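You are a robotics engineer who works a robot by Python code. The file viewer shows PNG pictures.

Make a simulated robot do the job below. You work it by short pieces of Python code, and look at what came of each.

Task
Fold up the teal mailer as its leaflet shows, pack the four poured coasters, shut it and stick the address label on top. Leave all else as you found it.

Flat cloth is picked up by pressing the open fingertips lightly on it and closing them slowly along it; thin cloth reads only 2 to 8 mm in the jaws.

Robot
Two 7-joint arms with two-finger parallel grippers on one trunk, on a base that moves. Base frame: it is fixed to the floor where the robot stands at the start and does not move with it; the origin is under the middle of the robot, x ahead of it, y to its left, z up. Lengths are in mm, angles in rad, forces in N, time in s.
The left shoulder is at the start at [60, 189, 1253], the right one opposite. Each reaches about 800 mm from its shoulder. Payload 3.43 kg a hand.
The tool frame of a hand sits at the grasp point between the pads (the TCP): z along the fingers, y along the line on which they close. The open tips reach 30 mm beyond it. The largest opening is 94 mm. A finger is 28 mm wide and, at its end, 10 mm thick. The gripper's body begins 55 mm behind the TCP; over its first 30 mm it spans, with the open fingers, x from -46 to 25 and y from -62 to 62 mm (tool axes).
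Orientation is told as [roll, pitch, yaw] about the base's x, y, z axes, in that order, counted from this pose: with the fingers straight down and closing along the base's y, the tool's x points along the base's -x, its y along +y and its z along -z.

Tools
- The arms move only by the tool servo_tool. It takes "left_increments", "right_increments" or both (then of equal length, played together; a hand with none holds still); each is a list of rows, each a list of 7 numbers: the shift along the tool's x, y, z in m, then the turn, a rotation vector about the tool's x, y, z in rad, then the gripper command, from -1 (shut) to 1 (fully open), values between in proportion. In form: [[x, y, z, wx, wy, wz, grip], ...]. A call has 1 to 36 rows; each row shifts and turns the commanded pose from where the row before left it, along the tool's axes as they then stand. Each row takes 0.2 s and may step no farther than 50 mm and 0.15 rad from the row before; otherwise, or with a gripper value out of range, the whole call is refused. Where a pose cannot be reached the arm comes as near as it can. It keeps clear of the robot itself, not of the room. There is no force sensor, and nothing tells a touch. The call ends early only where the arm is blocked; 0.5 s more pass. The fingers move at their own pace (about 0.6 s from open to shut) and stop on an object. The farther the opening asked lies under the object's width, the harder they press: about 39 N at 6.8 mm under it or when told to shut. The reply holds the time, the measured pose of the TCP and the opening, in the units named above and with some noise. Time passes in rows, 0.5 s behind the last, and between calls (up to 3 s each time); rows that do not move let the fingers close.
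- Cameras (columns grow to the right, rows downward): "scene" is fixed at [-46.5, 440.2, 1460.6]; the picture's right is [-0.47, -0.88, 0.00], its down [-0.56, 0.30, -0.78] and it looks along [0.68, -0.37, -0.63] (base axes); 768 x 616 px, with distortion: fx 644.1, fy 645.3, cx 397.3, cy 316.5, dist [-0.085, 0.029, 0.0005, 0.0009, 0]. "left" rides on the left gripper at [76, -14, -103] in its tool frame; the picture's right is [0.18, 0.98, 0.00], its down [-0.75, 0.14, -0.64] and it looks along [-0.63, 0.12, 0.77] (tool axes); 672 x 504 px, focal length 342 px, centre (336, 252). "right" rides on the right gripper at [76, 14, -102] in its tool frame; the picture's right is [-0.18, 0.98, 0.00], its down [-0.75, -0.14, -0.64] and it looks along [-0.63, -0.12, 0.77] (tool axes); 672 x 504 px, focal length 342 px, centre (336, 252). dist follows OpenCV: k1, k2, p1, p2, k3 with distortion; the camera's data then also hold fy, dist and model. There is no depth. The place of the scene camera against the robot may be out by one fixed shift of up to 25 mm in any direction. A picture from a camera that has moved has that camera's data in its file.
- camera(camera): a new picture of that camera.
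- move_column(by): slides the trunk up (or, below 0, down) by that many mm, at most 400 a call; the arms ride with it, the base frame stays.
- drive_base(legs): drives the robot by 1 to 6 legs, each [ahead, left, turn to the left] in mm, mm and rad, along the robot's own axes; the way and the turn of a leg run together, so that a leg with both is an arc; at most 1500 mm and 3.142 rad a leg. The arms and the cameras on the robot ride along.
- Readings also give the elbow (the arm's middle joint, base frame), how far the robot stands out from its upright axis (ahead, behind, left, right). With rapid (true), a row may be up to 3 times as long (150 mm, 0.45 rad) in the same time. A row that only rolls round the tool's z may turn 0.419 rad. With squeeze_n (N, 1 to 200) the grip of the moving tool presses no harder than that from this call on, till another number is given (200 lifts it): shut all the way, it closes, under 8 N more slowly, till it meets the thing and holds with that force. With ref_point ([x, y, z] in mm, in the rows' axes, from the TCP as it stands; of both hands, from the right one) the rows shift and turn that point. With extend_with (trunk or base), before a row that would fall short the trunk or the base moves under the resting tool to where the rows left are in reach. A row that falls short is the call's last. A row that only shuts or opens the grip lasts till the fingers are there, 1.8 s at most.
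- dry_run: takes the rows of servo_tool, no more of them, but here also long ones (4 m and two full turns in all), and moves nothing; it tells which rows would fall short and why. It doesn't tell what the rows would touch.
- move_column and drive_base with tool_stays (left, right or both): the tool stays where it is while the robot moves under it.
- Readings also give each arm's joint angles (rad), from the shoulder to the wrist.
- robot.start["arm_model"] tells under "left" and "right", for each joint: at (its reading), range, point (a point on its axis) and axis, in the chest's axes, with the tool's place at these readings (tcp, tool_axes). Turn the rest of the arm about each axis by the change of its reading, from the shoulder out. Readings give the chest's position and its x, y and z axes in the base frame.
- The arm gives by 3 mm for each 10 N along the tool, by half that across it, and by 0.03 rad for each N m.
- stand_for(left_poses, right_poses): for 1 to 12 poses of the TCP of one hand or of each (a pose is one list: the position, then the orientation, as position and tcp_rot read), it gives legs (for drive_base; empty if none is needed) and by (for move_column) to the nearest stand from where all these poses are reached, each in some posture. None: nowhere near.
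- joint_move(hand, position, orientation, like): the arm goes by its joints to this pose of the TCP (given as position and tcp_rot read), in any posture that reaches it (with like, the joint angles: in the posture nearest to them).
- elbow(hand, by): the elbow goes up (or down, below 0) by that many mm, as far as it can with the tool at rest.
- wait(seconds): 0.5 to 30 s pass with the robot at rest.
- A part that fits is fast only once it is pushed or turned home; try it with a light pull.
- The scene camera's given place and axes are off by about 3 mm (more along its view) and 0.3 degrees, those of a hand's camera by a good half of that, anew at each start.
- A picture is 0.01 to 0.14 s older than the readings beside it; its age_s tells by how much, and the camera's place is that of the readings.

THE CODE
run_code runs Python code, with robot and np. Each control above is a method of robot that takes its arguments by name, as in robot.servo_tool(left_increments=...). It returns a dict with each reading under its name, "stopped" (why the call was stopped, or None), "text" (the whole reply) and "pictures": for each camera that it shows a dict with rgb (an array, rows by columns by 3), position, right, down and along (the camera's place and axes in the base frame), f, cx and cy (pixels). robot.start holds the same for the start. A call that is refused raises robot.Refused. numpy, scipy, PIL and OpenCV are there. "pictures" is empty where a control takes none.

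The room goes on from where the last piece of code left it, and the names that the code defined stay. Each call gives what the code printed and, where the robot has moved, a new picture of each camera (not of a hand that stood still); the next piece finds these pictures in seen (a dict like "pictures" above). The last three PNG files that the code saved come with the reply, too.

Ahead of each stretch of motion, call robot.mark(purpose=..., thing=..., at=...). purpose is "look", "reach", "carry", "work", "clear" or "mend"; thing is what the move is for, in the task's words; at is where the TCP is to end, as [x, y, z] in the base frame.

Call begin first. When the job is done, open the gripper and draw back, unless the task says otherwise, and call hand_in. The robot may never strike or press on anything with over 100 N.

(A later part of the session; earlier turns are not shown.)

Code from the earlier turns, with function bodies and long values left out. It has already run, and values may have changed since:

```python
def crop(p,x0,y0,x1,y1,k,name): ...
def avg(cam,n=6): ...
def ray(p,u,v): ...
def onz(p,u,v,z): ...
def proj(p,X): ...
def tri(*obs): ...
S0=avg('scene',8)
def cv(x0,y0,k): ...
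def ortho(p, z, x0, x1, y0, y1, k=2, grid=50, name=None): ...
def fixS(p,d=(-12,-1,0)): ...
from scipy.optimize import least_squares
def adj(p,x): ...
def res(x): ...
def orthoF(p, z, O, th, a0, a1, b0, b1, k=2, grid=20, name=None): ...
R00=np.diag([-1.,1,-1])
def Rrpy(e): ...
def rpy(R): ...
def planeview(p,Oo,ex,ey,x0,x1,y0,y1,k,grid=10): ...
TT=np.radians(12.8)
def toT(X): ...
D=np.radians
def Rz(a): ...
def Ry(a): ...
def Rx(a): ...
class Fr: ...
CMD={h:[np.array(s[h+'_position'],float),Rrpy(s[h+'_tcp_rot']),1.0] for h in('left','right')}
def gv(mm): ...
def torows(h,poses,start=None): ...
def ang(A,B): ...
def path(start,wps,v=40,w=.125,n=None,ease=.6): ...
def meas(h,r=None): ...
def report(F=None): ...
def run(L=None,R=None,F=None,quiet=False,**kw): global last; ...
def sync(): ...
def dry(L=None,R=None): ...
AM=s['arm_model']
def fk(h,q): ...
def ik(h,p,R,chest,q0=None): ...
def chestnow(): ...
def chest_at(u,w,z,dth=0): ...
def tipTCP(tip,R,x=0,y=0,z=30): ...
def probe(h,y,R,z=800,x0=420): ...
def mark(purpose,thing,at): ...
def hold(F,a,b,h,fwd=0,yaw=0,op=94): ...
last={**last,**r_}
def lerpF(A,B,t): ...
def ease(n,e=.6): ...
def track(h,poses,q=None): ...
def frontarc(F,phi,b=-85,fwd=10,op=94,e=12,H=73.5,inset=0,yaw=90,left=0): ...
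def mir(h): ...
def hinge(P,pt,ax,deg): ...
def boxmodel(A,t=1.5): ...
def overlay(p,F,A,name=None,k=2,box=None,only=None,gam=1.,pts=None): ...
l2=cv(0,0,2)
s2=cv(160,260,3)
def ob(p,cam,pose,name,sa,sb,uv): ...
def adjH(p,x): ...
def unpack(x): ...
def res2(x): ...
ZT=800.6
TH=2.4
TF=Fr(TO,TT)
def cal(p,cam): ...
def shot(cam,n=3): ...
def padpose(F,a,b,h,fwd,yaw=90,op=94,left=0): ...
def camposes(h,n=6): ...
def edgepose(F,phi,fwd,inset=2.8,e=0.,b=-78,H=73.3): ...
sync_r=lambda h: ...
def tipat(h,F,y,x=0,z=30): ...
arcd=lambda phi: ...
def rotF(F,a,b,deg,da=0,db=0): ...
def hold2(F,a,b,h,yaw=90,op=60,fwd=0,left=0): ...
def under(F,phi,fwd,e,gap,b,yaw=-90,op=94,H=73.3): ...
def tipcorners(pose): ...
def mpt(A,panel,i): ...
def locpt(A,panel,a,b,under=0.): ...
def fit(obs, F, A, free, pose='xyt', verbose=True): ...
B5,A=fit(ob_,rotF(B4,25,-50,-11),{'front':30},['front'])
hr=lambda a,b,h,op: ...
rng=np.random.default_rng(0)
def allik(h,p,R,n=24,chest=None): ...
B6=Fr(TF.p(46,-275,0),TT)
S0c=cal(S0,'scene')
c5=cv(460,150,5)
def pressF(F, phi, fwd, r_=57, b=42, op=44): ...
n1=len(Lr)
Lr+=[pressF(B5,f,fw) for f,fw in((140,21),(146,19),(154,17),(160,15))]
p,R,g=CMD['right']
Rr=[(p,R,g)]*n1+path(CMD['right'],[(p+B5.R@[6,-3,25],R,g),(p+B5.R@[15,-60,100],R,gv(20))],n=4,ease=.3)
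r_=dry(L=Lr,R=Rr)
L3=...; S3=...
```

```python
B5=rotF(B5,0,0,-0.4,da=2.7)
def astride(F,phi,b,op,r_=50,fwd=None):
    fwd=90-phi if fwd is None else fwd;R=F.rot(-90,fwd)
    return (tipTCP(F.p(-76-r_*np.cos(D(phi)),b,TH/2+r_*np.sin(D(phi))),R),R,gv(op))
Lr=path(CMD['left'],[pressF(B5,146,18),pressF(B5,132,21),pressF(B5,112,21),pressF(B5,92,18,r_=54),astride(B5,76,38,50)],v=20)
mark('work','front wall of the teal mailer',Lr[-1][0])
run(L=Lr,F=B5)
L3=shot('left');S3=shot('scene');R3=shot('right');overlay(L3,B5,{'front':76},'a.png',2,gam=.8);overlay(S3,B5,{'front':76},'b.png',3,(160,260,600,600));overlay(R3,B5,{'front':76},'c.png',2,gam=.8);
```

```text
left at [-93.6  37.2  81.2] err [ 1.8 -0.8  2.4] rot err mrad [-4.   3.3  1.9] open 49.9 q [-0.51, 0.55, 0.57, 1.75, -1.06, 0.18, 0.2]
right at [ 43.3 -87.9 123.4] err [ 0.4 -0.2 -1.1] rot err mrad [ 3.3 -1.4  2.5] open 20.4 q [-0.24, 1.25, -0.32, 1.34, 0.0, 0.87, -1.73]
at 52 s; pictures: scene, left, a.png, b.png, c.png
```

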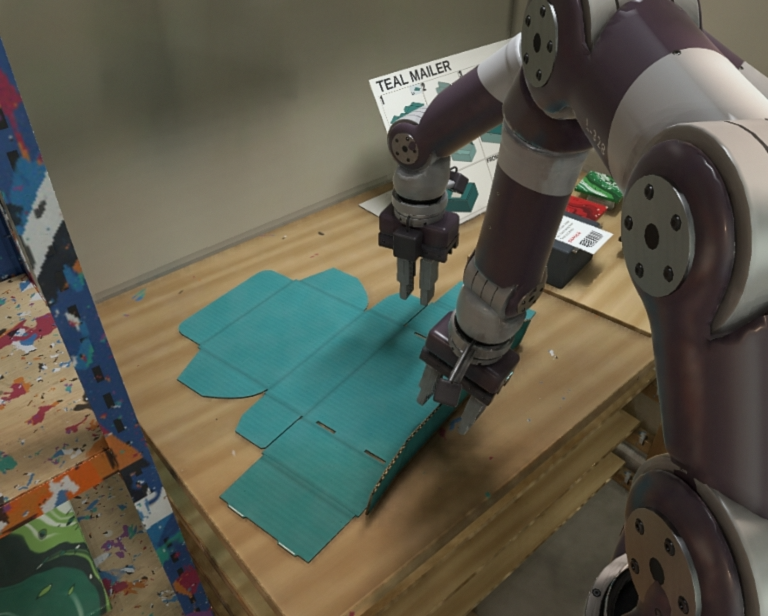

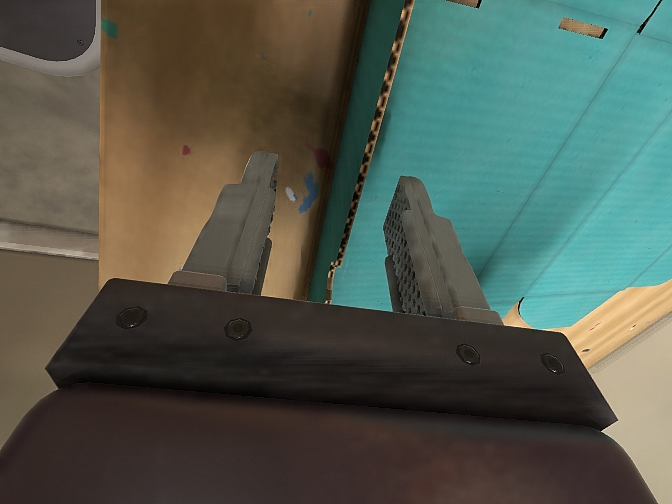

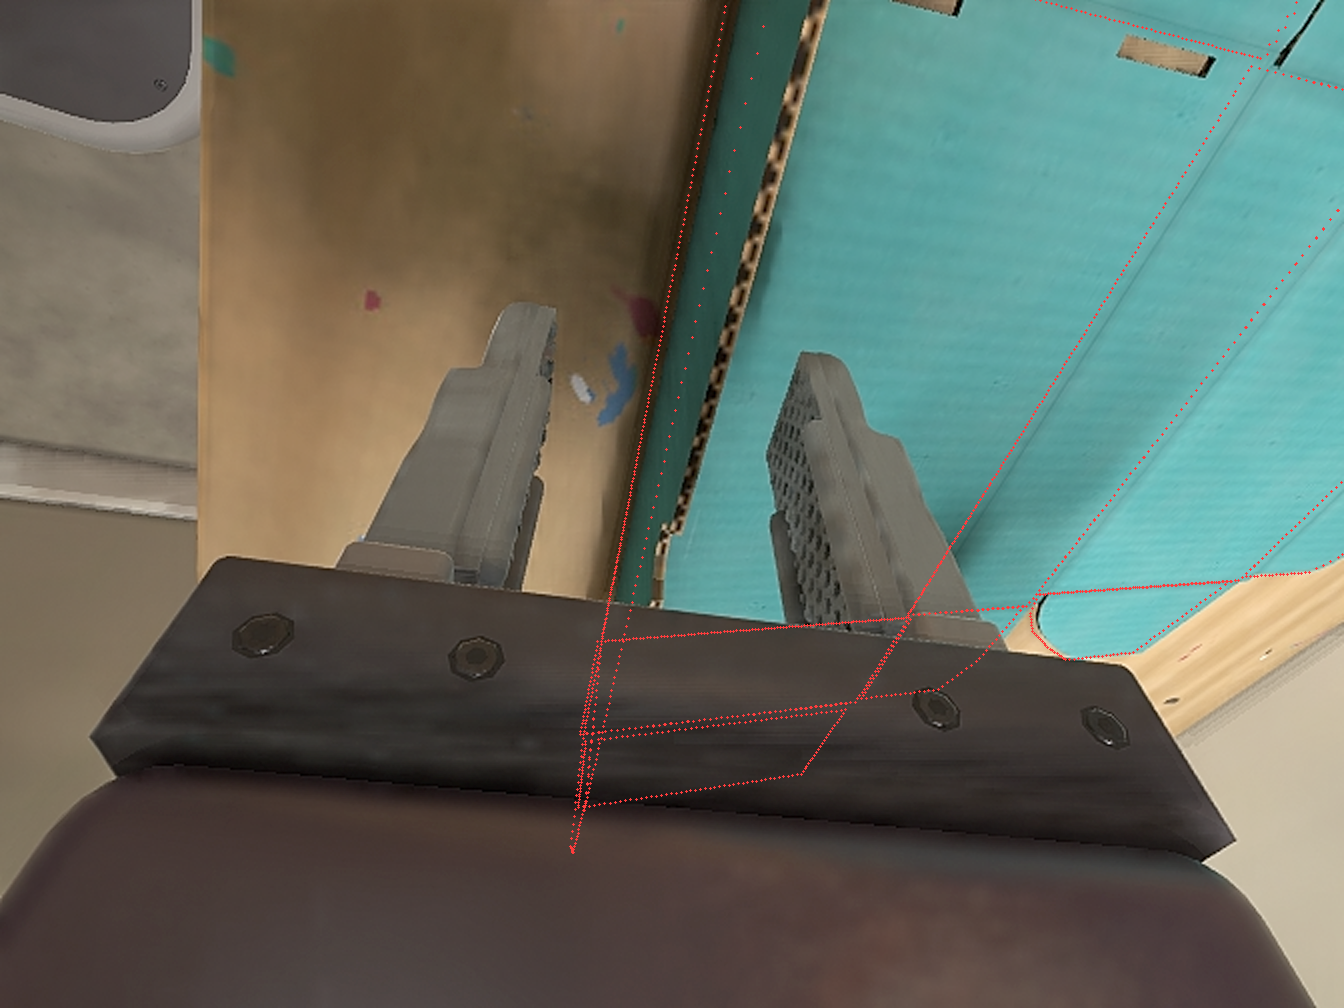

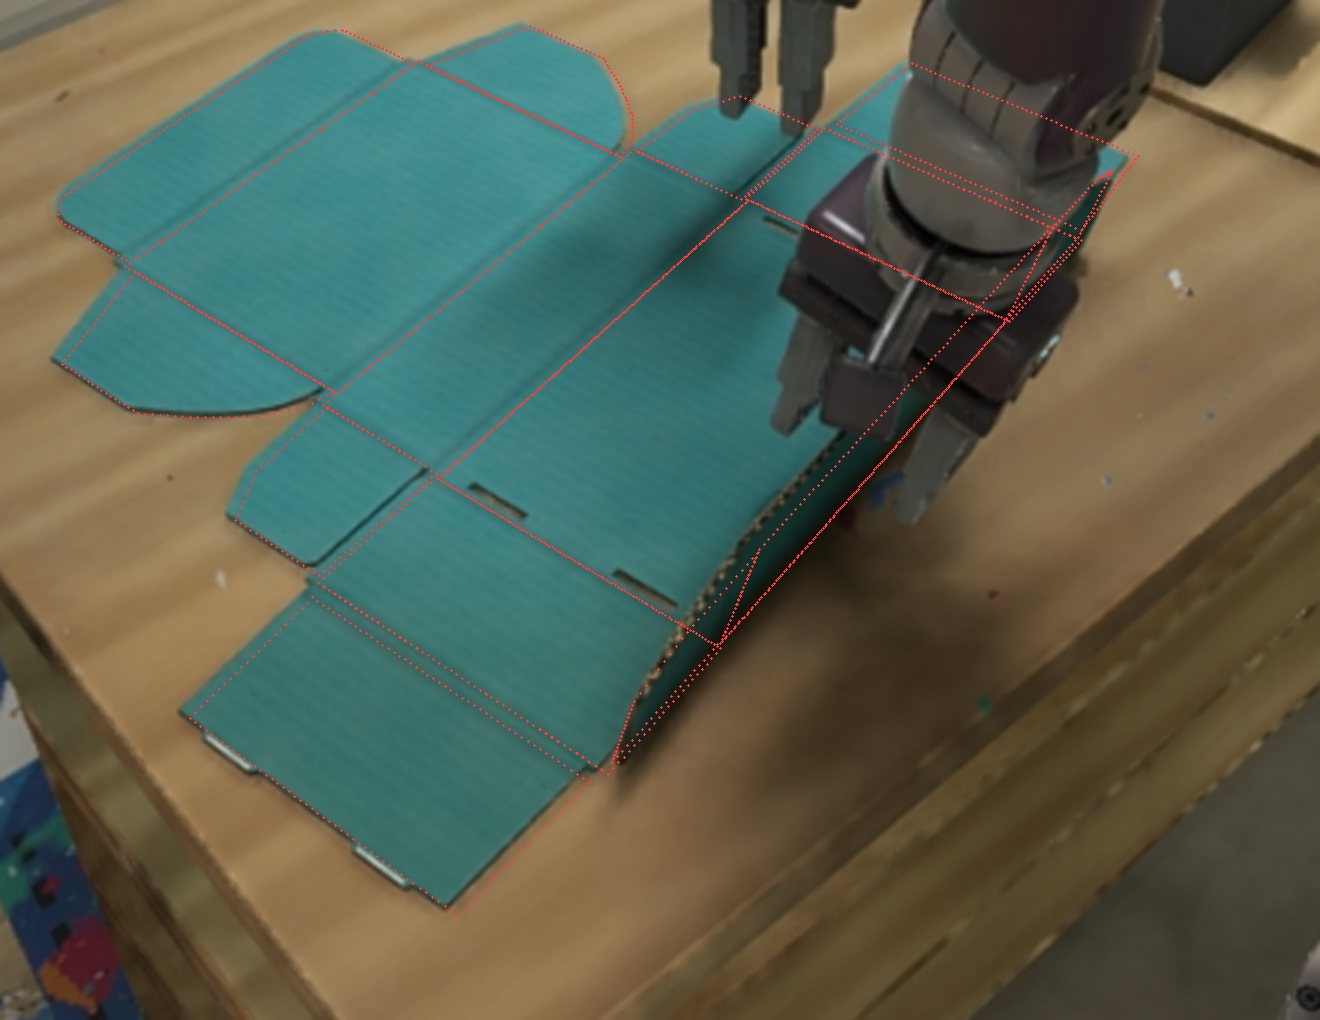

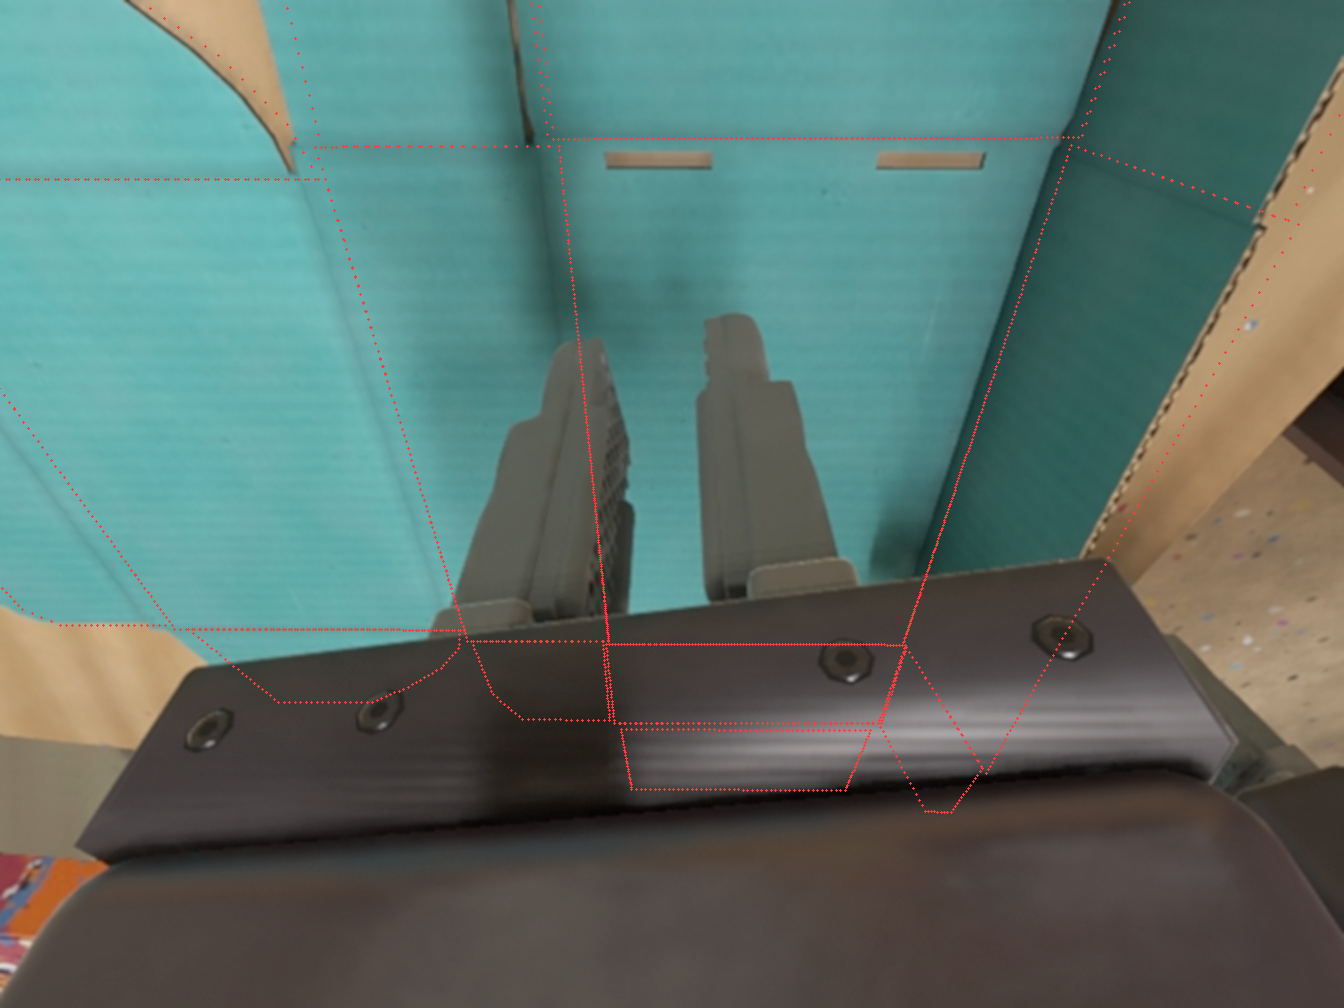

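```python
ob_=[(S3,'inL',70,268,s2(179,710)),(S3,'inL',-70,268,s2(446,905)),(S3,'beL',131,187,s2(226,512)),(S3,'dustL',269.5,171,s2(51,357)),(S3,'dustR',269.5,-171,s2(521,24)),(S3,'floor',78.3,116,s2(426,469)),(R3,'floor',78.3,-116,l2(529,145)),(R3,'front',-149,-115.4,l2(1256,226)),(L3,'front',-149,11,l2(682,530)),(L3,'floor',78.3,116,l2(1277,66))]
B5b,A=fit(ob_,B5,{'front':78},['front']);print(TF.inv(B5b.o),np.degrees(B5b.th-TT))
def boxsd(P,lo,hi):
    d=np.maximum(np.array(lo)-P,P-np.array(hi));return np.linalg.norm(np.maximum(d,0),axis=1)+np.minimum(d.max(1),0)
def handparts(h,op):
    o=op/2;cy=-14 if h=='left' else 14;w=max(56,o+17)
    return {'f+':((-14,o,0),(14,o+10,30)),'f-':((-14,-o-10,0),(14,-o,30)),'F+':((-15,o,-55),(15,o+15,0)),'F-':((-15,-o-15,-55),(15,-o,0)),
      'palm':((-27,-w,-85),(25,w,-55)),'motor':((-46,-25,-95),(-25,25,-55)),'body':((-32,-58,-118),(32,58,-85)),'cam':((66,cy-20,-134),(106,cy+20,-92)),'brk':((40,cy-14,-165),(95,cy+14,-125))}
def handsd(h,pose,X):
    p,R,g=pose;P=(X-p)@R;o={k:boxsd(P,*b) for k,b in handparts(h,(g+1)*47).items()}
    d=np.stack([np.linalg.norm(P[:,:2],axis=1)-50,np.maximum(-255-P[:,2],P[:,2]+115)],1);o['wrist']=np.linalg.norm(np.maximum(d,0),axis=1)+np.minimum(d.max(1),0)
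    return o
def panelpts(A,step=4):
    o={}
    for k,P in boxmodel(A,TH/2).items():
        c=P.mean(0);E=np.concatenate([a+(b-a)*np.linspace(0,1,max(2,int(np.linalg.norm(b-a)/step)))[:,None] for a,b in zip(P,np.roll(P,-1,0))])
        o[k]=np.concatenate([E]+[c+(E[::2]-c)*t for t in(.88,.75,.6,.45,.3,.12)])
    return o
def clash(h,pose,F,A,lim=6,skip=(),T=None):
    out=[]
    for k,P in panelpts(A).items():
        if k in skip: continue
        for part,d in handsd(h,pose,F.p(T(P) if T else P)).items():
            if d.min()<lim: out.append((part,k,int(round(d.min()))))
    return out
def handpts(h,pose):
    p,R,g=pose;P=[[x,y,z] for lo,hi in handparts(h,(g+1)*47).values() for x in(lo[0],hi[0]) for y in(lo[1],hi[1]) for z in(lo[2],hi[2])]
    P+=[[50*np.cos(t),50*np.sin(t),z] for t in np.arange(0,6.28,.4) for z in(-115,-160,-205,-240)]
    return p+np.array(P)@R.T
def env(h,pose):
    X=TF.inv(handpts(h,pose));on=(X[:,0]>0)&(X[:,1]<0)
    tab=X[on,2].min() if on.any() else 99
    Y=np.array([[u,w,z] for u in np.linspace(160,325,9) for w in np.linspace(-770,-632,8) for z in(40,80)]);Y=Y[(Y[:,0]>195)|(Y[:,1]<-670)]
    disp=min(d.min() for d in handsd(h,pose,TF.p(Y)).values())
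    post=min(d.min() for d in handsd(h,pose,TF.p(np.array([[278,w,z] for w in range(20,400,30) for z in range(0,400,30)]))).values())
    return int(tab),int(disp),int(post)
B6=Fr(TF.p(38.5,-272,0),TT)
def side(F,a,b,h,al,sg=-1,op=0,yw=0,fwd=0):
    # hand reaching in from the side sg (-1 right, +1 left), al degrees below level, camera up, jaws along a
    R=F.R@Rz(D(yw))@Ry(-D(fwd))@Rx(D(-sg*(90-al)))@Rz(D(90*sg))@R00
    return (tipTCP(F.p(a,b,h),R),R,gv(op))
wait_=side(B6,140,-215,160,25)
qs=allik('right',*wait_[:2],14);print(qs)
q0=np.array(last['right_joint angles']);cp,cR=chestnow()
for t in np.linspace(0,1,9):
    p,R,_=fk('right',q0+(np.array(qs[0])-q0)*t);pose=(cp+cR@p,cR@R,gv(20));print(TF.inv(pose[0]),env('right',pose),clash('right',pose,B5b,A,15))
```

```text
shift [ 6.6  0.7 -0. ] rot [ 0. -0.  0.] {'front': np.float64(77.3)} res [ 0.6 -0.3 -0.5 -0.6 -0.3  0.2 -0.5  0.2 -0.8 -0.8 -0.2 -0.3  0.1  1.9
 -0.1  2.  -0.4  4.  -0.8  1.1]
[ 202.1 -298.9    0. ] 12.88547437765488
[[0.43, 1.09, 0.09, 1.35, -2.16, -1.44, -2.58]]
[ 250.8 -373.1  124.3] (94, 201, 340) []
[ 314.5 -438.4  125.3] (89, 168, 383) []
[ 364.7 -484.1  139.3] (102, 136, 426) []
[ 395.6 -507.3  155.9] (121, 117, 461) []
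[ 402.2 -511.8  167.1] (135, 112, 489) []
[ 381.6 -505.7  169.9] (141, 108, 494) []
[ 333.8 -499.1  166.9] (138, 100, 485) []
[ 263.2 -500.7  164.6] (136, 92, 483) []
[ 178.2 -516.4  171.2] (145, 85, 509) []
at 52 s; pictures: none, as the robot has not moved
```

```python
def jmove(h,pose,like):
    global last
    r_=robot.joint_move(hand=h,position=[float(x) for x in pose[0]],orientation=[float(x) for x in rpy(pose[1])],like=[float(x) for x in like]);last={**last,**r_}
    if r_['stopped']: print('STOPPED',r_['text'])
    CMD[h]=[pose[0],pose[1],CMD[h][2]];report()
AE=-36.
def seesaw(F,th_,absang=77.3,b=38,r_=50,op=0,dh=0):
    C_=hinge(np.array([-76,b,TH/2]),np.array([AE,0,0]),[0,-1,0],th_);R=F.rot(-90,90-absang)
    return (tipTCP(F.p(C_+[-r_*np.cos(D(absang)),0,r_*np.sin(D(absang))+dh]),R),R,gv(op))
mark('reach','back wall of the teal mailer',wait_[0])
jmove('right',wait_,qs[0])
CMD['left'][0]=meas('left')[0]
Lg=[seesaw(B5b,0,op=40),seesaw(B5b,0,op=10),seesaw(B5b,0),seesaw(B5b,0)]
Ls=[seesaw(lerpF(B5b,B6,t),0,dh=1) for t in ease(9)]
Lt=[seesaw(B6,t,absang=77.3-t*.1) for t in(3,10,18,25,30)]
r_=dry(L=Lg+Ls+Lt)
if 'every row' in r_['text']:
    mark('carry','teal mailer',Ls[-1][0])
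    run(L=Lg+Ls,F=B6)
    S3=shot('scene');overlay(S3,B6,{'front':77},'b.png',3,(160,260,640,616))
```

```text
left at [  95.8 -285.8   79.7] err [ 1.3 -0.5  0.9] rot err mrad [-4.6  2.4  0.9] open 49.9 q [-0.51, 0.55, 0.57, 1.75, -1.06, 0.18, 0.2]
right at [ 178.8 -514.6  172.3] err [ 0.3 -0.4 -0.4] rot err mrad [-5.5  0.  -3.6] open 20.4 q [0.42, 1.21, -0.21, 1.58, -2.15, -1.41, -2.62]
every row is in reach
left at [-93.4  38.   81.4] err [ 0.2 -0.   1.2] rot err mrad [1.  5.7 0.4] open 2.3 q [-0.6, -0.3, 1.47, 1.81, -1.74, 0.12, 0.76]
right at [ 140.2 -242.4  171.9] err [ 0.2 -0.2 -0.8] rot err mrad [-3.5  1.7 -5. ] open 20.4 q [0.42, 1.22, -0.21, 1.57, -2.15, -1.41, -2.62]
at 61 s; pictures: scene, right, left, b.png
```

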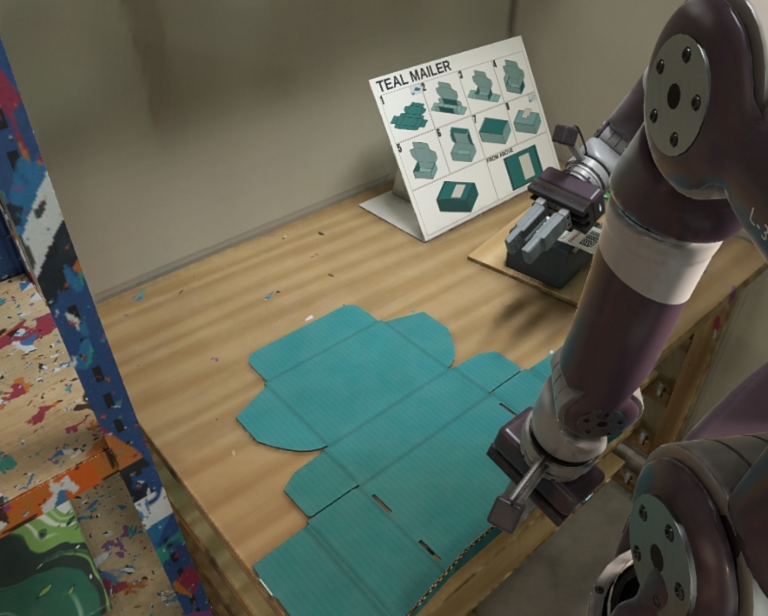

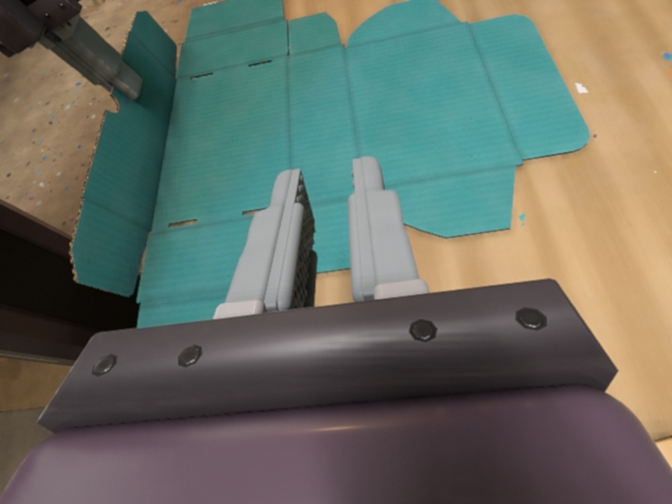

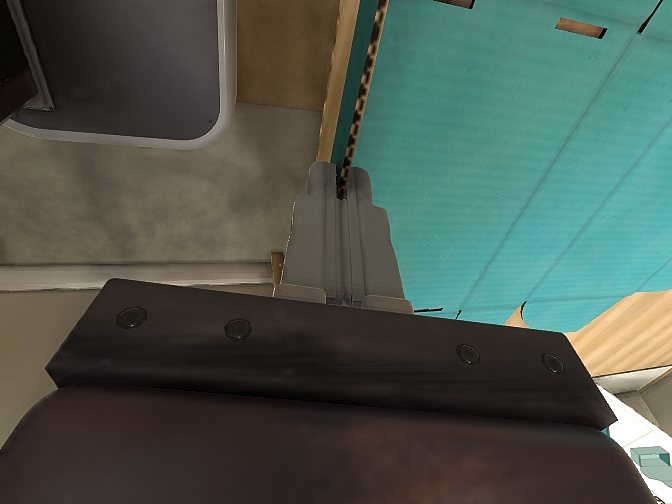

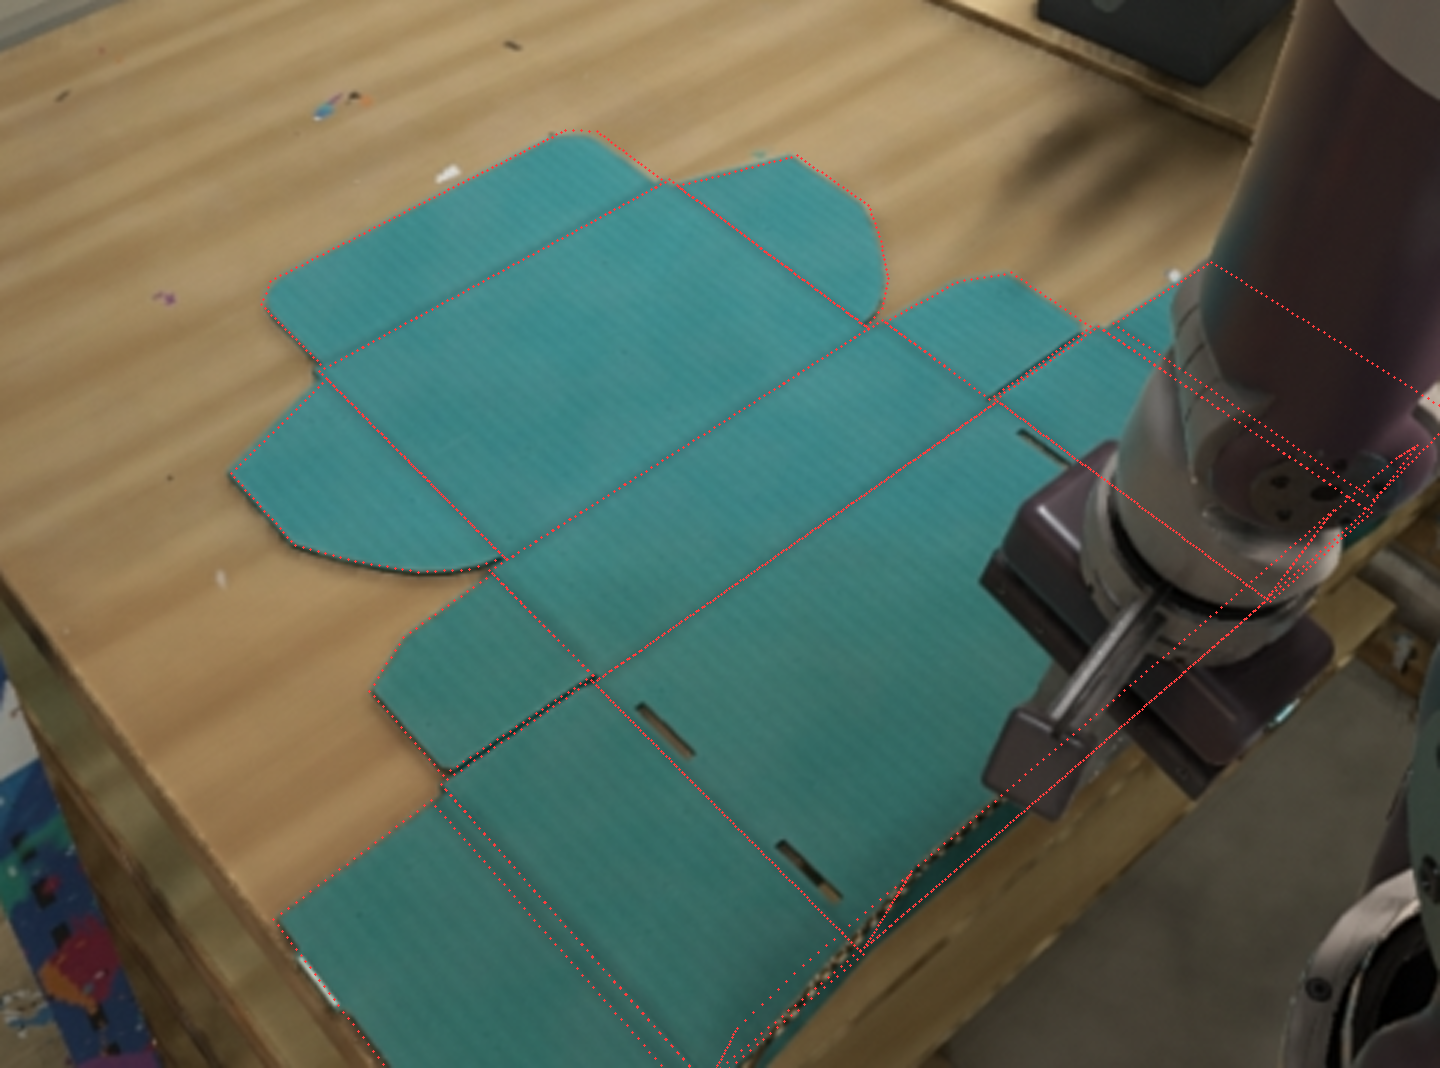

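```python
mark('work','back wall of the teal mailer',Lt[-1][0])
run(L=Lt,F=B6)
S3=shot('scene');R3=shot('right');L3=shot('left')
class Tilt:
    def __init__(s,F,th_,d=(0,0,0)): s.F=F;s.t=th_;s.d=np.array(d)
    def T(s,P): return hinge(np.array(P,float),np.array([AE,0,0]),[0,-1,0],s.t)+s.d
    def p(s,P): return s.F.p(s.T(P))
overlay(S3,Tilt(B6,30),{'front':104,'back':-12,'lid':-5},'b.png',2.5,(160,160,640,616));overlay(R3,Tilt(B6,30),{'front':104,'back':-12,'lid':-5},'a.png',2,gam=.8);
```

```text
left at [-91.8  39.3  59.6] err [1.1 1.3 1.5] rot err mrad [4.  1.  0.4] open 2.3 q [-0.62, -0.33, 1.63, 1.71, -2.08, 0.18, 1.12]
right at [ 139.9 -242.5  171.9] err [-0.1 -0.3 -0.8] rot err mrad [-3.5  1.7 -3. ] open 20.4 q [0.42, 1.22, -0.21, 1.57, -2.15, -1.41, -2.62]
at 62 s; pictures: scene, left, b.png, a.png
```

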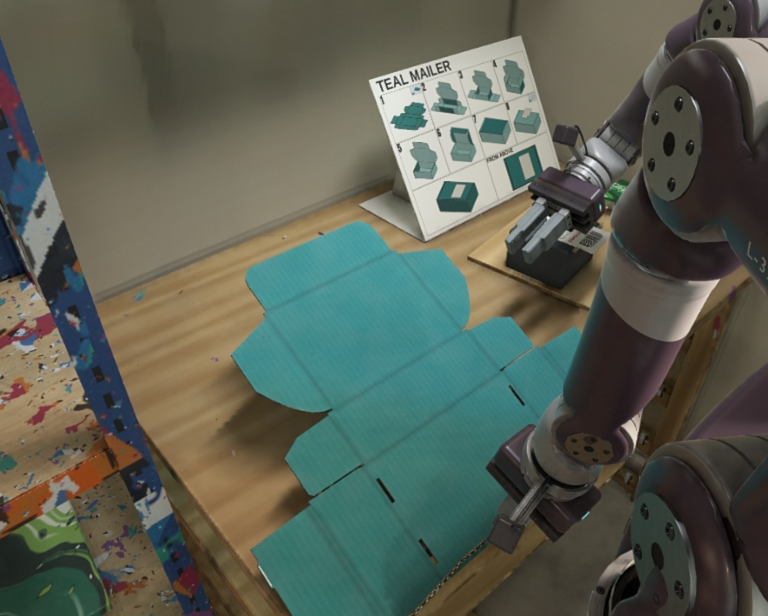

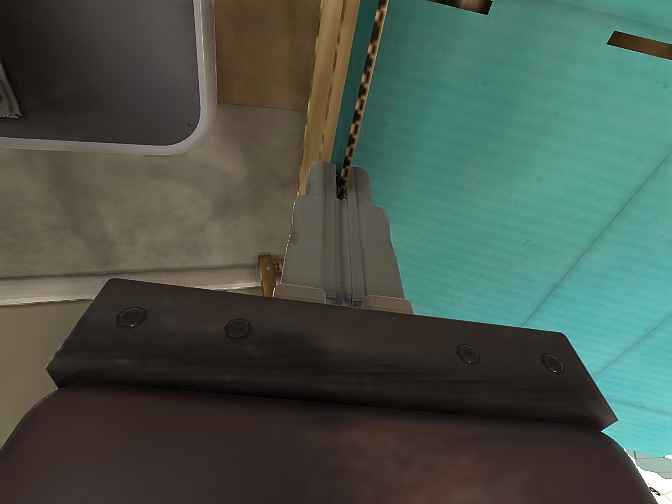

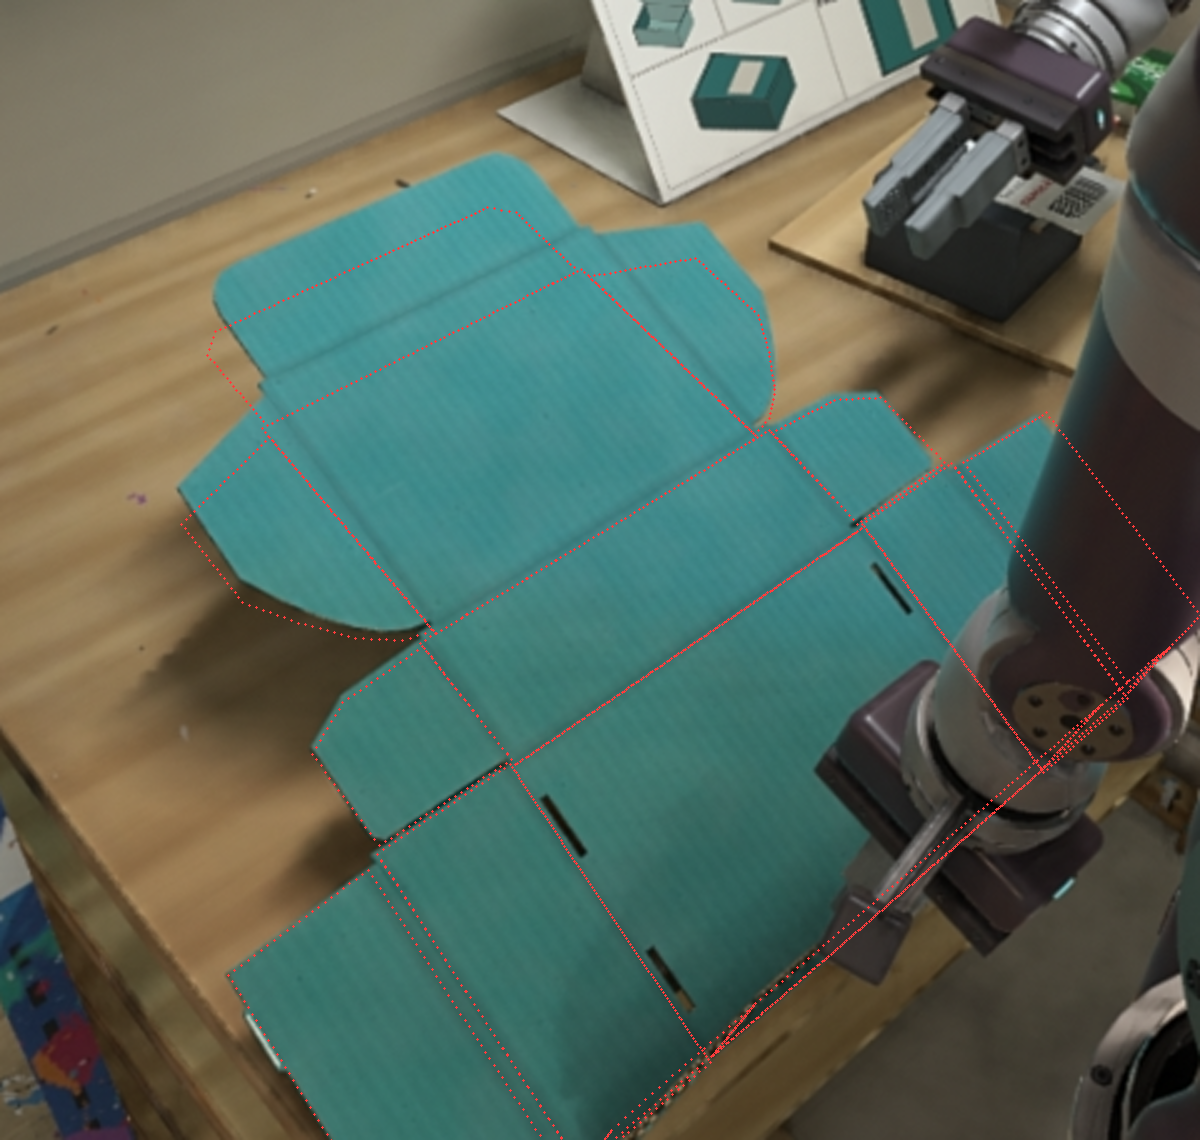

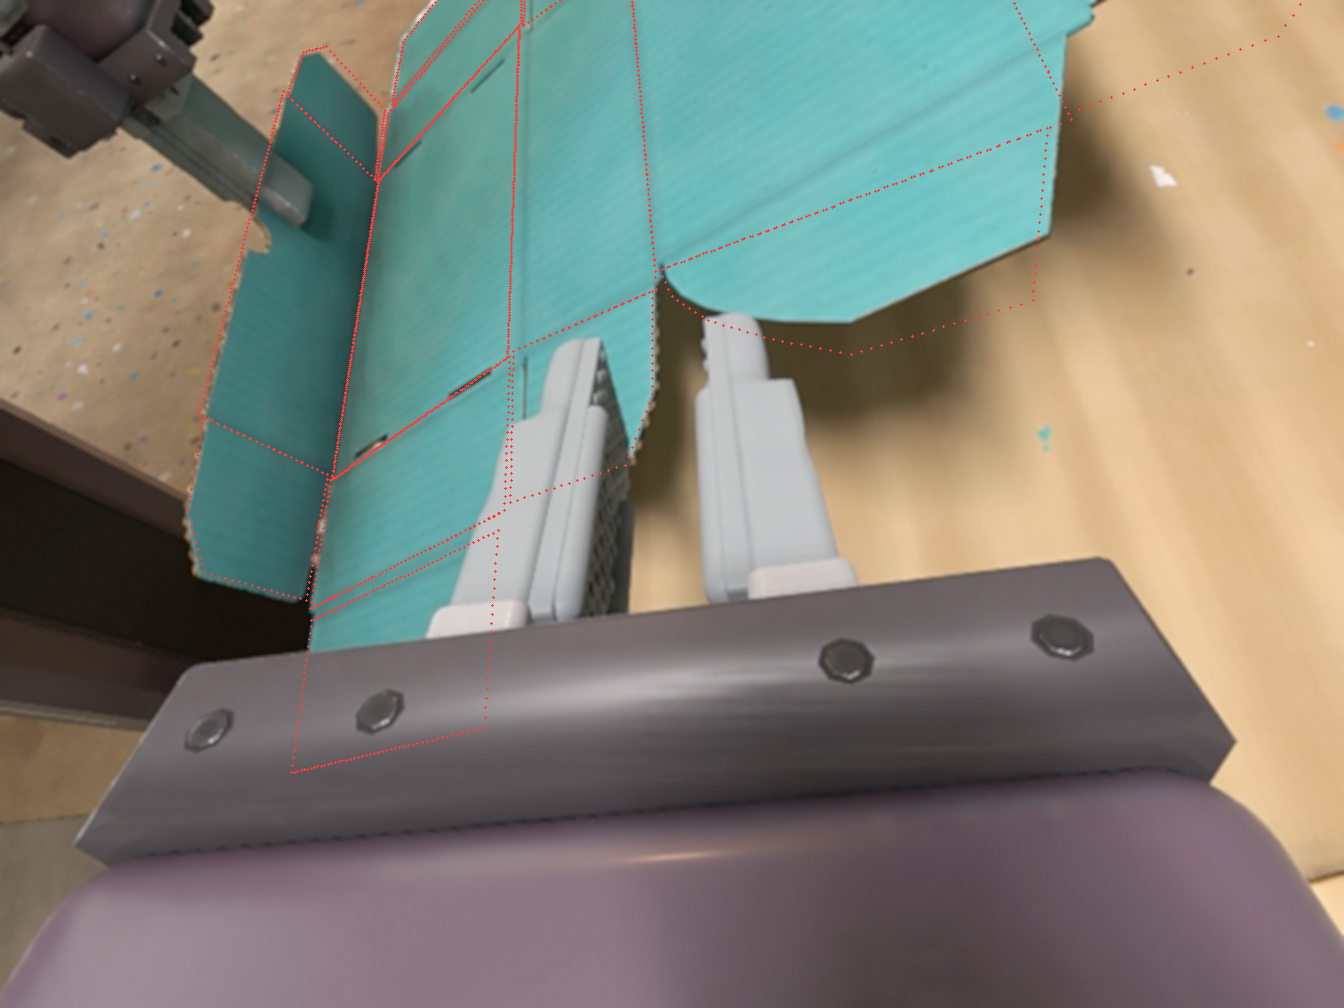

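```python
s3=cv(160,160,2.5)
ob_=[(S3,'inL',70,268,s3(226,974)),(S3,'beL',131,187,s3(312,745)),(S3,'dustL',269.5,171,s3(178,488)),(S3,'dustR',269.5,-171,s3(703,223)),(S3,'floor',78.3,116,s3(510,761)),(S3,'floor',78.3,-116,s3(853,524)),(S3,'beR',131,-187,s3(879,391)),(R3,'dustR',269.5,-171,l2(1050,234)),(R3,'dustR',214,-171,l2(850,321)),(R3,'floor',78.3,-116,l2(524,358)),(R3,'beR',131,-187,l2(634,460))]
def f(x):
    T=Tilt(B6,x[0],[x[3],x[4],0]);return np.concatenate([proj(p,T.p(locpt({'back':x[1],'lid':x[2]},pn,a,b)))[0]-uv for p,pn,a,b,uv in ob_])
o=least_squares(f,[28,-7,-2,0,0],loss='soft_l1');print(o.x,np.abs(o.fun).max());T1=Tilt(B6,o.x[0],[o.x[3],o.x[4],0]);A1={'front':103,'back':o.x[1],'lid':o.x[2]}
print(T1.T(locpt(A1,'lid',188,-100)),T1.T(locpt(A1,'dustR',188,-155)),T1.T(locpt(A1,'beR',131,-187)))
def pushB(F,phi,lam,r_,b,al,yw=0):
    f=D(phi)
    if r_<=73: P=np.array([76+r_*np.cos(f),b,TH/2+r_*np.sin(f)]);g=f
    else: g=f+D(lam);P=np.array([76+73*np.cos(f)+(r_-73)*np.cos(g),b,TH/2+73*np.sin(f)+(r_-73)*np.sin(g)])
    n=np.array([np.sin(g),0,-np.cos(g)]);R=side(F,0,0,0,al,yw=yw)[1];Rl=F.R.T@R
    K=np.array([[x,y,0] for x in(-13.5,13.5) for y in(-9,9)])@Rl.T;k=K[np.argmin(K@n)]
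    c=P+n*TH/2-k;c[1]=b
    return side(F,*c,al,yw=yw)
for al in(14,18):
  for b in(-215,-160,-102):
    pose=side(B6,176,b,58+(-102-b)*np.tan(D(al))*.5,al);print(al,b,env('right',pose),clash('right',pose,B6,A1,10,T=T1.T))
keys=[(38,9,118,-102,16,0),(55,13,114,-103,16,0),(72,14,108,-103,16,0),(88,12,98,-104,16,4),(102,9,84,-104,17,8),(114,2,70,-103,20,12),(126,-10,64,-101,24,15),(137,-23,62,-99,28,17),(146,-33,61,-98,30,18)]
Hold=hold(B6,-8,30,-4,31)
for k in keys:
    pose=pushB(B6,*k);A={'front':77,'back':k[0],'lid':k[1]}
    print(k,B6.inv(pose[0]+pose[1]@[0,0,30]),env('right',pose),clash('right',pose,B6,A,5),'| L',clash('left',Hold,B6,A,5,skip=('floor',)))
```

```text
[27.7 -3.4  0.3  3.  -0.6] 2.0646866259939998
[ 167.  -100.6  100.5] [ 167.  -155.6  100.5] [ 115.1 -187.6   76.9]
14 -215 (48, -16, 506) []
14 -160 (41, -15, 451) []
14 -102 (33, -8, 394) [('palm', 'beR', 2)]
18 -215 (58, -1, 505) []
18 -160 (49, 0, 450) []
18 -102 (40, 9, 393) [('palm', 'beR', 2), ('F+', 'dustR', 10), ('F-', 'dustR', 7), ('palm', 'dustR', 4)]
(38, 9, 118, -102, 16, 0) [ 174.1 -102.    65.3] (44, 7, 394) [('f-', 'lid', -1), ('f+', 'dustR', 2), ('f-', 'dustR', -3), ('F+', 'dustR', -4), ('F-', 'dustR', -7)] | L []
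(55, 13, 114, -103, 16, 0) [ 143.3 -103.    85.6] (64, 28, 400) [('f-', 'lid', 0), ('f-', 'dustR', -1), ('F+', 'dustR', 1), ('F-', 'dustR', -7)] | L []
(72, 14, 108, -103, 16, 0) [ 111.2 -103.    92.5] (71, 44, 408) [('f-', 'lid', 0), ('f-', 'dustR', 0), ('F-', 'dustR', -6)] | L []
(88, 12, 98, -104, 16, 4) [  84.1 -104.   112. ] (91, 63, 417) [('f-', 'lid', 1), ('f-', 'dustR', 1), ('F-', 'dustR', -1)] | L []
(102, 9, 84, -104, 17, 8) [  66.4 -104.    96.2] (77, 54, 423) [('f-', 'lid', 2), ('f-', 'dustR', 1), ('F-', 'dustR', 2)] | L []
(114, 2, 70, -103, 20, 12) [  56.5 -103.    78.3] (64, 52, 425) [('f-', 'back', 1), ('f-', 'lid', 2), ('f-', 'beR', 2), ('f-', 'dustR', 2)] | L []
(126, -10, 64, -101, 24, 15) [  46.6 -101.    66. ] (53, 60, 427) [('f-', 'back', 3), ('f-', 'lid', 5), ('f-', 'beR', 3)] | L []
(137, -23, 62, -99, 28, 17) [ 38.2 -99.   56.3] (43, 71, 428) [('f-', 'back', 4), ('f-', 'beR', 4)] | L []
(146, -33, 61, -98, 30, 18) [ 32.6 -98.   48. ] (35, 74, 429) [('f-', 'back', 5), ('f-', 'beR', 5)] | L [('motor', 'lid', 5)]
at 62 s; pictures: none, as the robot has not moved
```

```python
T2=Tilt(B6,33,[3,-.6,0]);A2=dict(A1,front=108)
print(T2.T(locpt(A2,'lid',200,-100)),T2.T(locpt(A2,'beR',131,-187)))
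ins=[side(B6,172,-200,120,28),side(B6,180,-186,82,28),side(B6,182,-150,76,24),side(B6,182,-104,76,18)]
Rr=path(CMD['right'],ins,v=30)
for pose in Rr: print(B6.inv(pose[0]+pose[1]@[0,0,30]),env('right',pose),clash('right',pose,B6,A2,12,T=T2.T))
# blank let down onto the finger and pushed 11 mm back
T3=Tilt(B6,19,[14,0,0]);pose=side(B6,196,-104,72,18);print(env('right',pose),clash('right',pose,B6,dict(A1,back=0,lid=2,dustR=15),12,T=T3.T))
B7=Fr(B6.p(14,-.6,0),TT)
for k in[(42,9,128,-104,18,0),(55,13,118,-104,17,0)]:
    pose=pushB(B7,*k);print(B6.inv(pose[0]+pose[1]@[0,0,30]),env('right',pose),clash('right',pose,B7,{'back':k[0],'lid':k[1],'dustR':14},8))
```

```text
[ 167.3 -100.6  124.5] [ 107.4 -187.6   90.2]
[ 150.4 -211.6  151.1] (138, 82, 502) []
[ 166.8 -204.3  131.3] (118, 70, 493) []
[ 176.4 -194.5  100.7] (88, 47, 482) []
[ 180.9 -178.5   79.5] (66, 31, 466) []
[ 182.2 -143.8   75.8] (62, 31, 432) []
[ 182.3 -117.3   75.5] (60, 27, 407) []
[ 182. -104.   76.] (58, 25, 394) [('F-', 'dustR', 11), ('palm', 'dustR', 7)]
(54, 21, 393) [('f+', 'lid', -4), ('f-', 'lid', -4), ('f+', 'dustR', -4), ('f-', 'dustR', -5), ('F+', 'dustR', -7), ('F-', 'dustR', -7), ('palm', 'dustR', 9)]
[ 188.8 -104.6   79.2] (61, 28, 394) [('f+', 'lid', 6), ('f-', 'lid', 0), ('f+', 'dustR', 6), ('f-', 'dustR', -1), ('F+', 'dustR', 7), ('F-', 'dustR', -3)]
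[ 158.8 -104.6   89.4] (70, 33, 399) [('f-', 'lid', 0), ('f-', 'dustR', 0), ('F-', 'dustR', -1)]
at 62 s; pictures: none, as the robot has not moved
```

```python
Lr=[seesaw(B6,32,absang=74.3),seesaw(B6,33.5,absang=74.3)];Lr+=[Lr[-1]]*(len(Rr)-2)
AE=-48.;Bc=Fr(B6.p(12,0,0),TT);endL=seesaw(Bc,19,absang=77);AE=-36.
Lr+=path(Lr[-1],[endL],n=4,ease=.3);Rr2=Rr+path(Rr[-1],[side(B6,194,-104,74,18)],n=4,ease=.3)
r_=dry(L=Lr,R=Rr2)
if 'every row' in r_['text']:
    mark('reach','back wall of the teal mailer',Rr2[-1][0])
    run(L=Lr,R=Rr2,F=B7)
    S3=shot('scene');R3=shot('right')
    overlay(S3,T3,{'front':96},'b.png',2.5,(160,160,640,616));overlay(R3,T3,{'front':96},'a.png',2,gam=.8);
```

```text
every row is in reach
left at [-94.4  40.4  69.5] err [ 0.5  1.8 -0.5] rot err mrad [ 1.  -2.1 -1.6] open 2.3 q [-0.56, -0.18, 1.45, 1.77, -2.19, 0.15, 1.17]
right at [ 179.8 -131.    84.5] err [-0.2  0.9  1.2] rot err mrad [1.4 0.9 2.2] open 0.0 q [0.19, 1.54, -0.1, 1.12, -1.91, -1.41, -2.57]
at 65 s; pictures: scene, right, left, b.png, a.png
```

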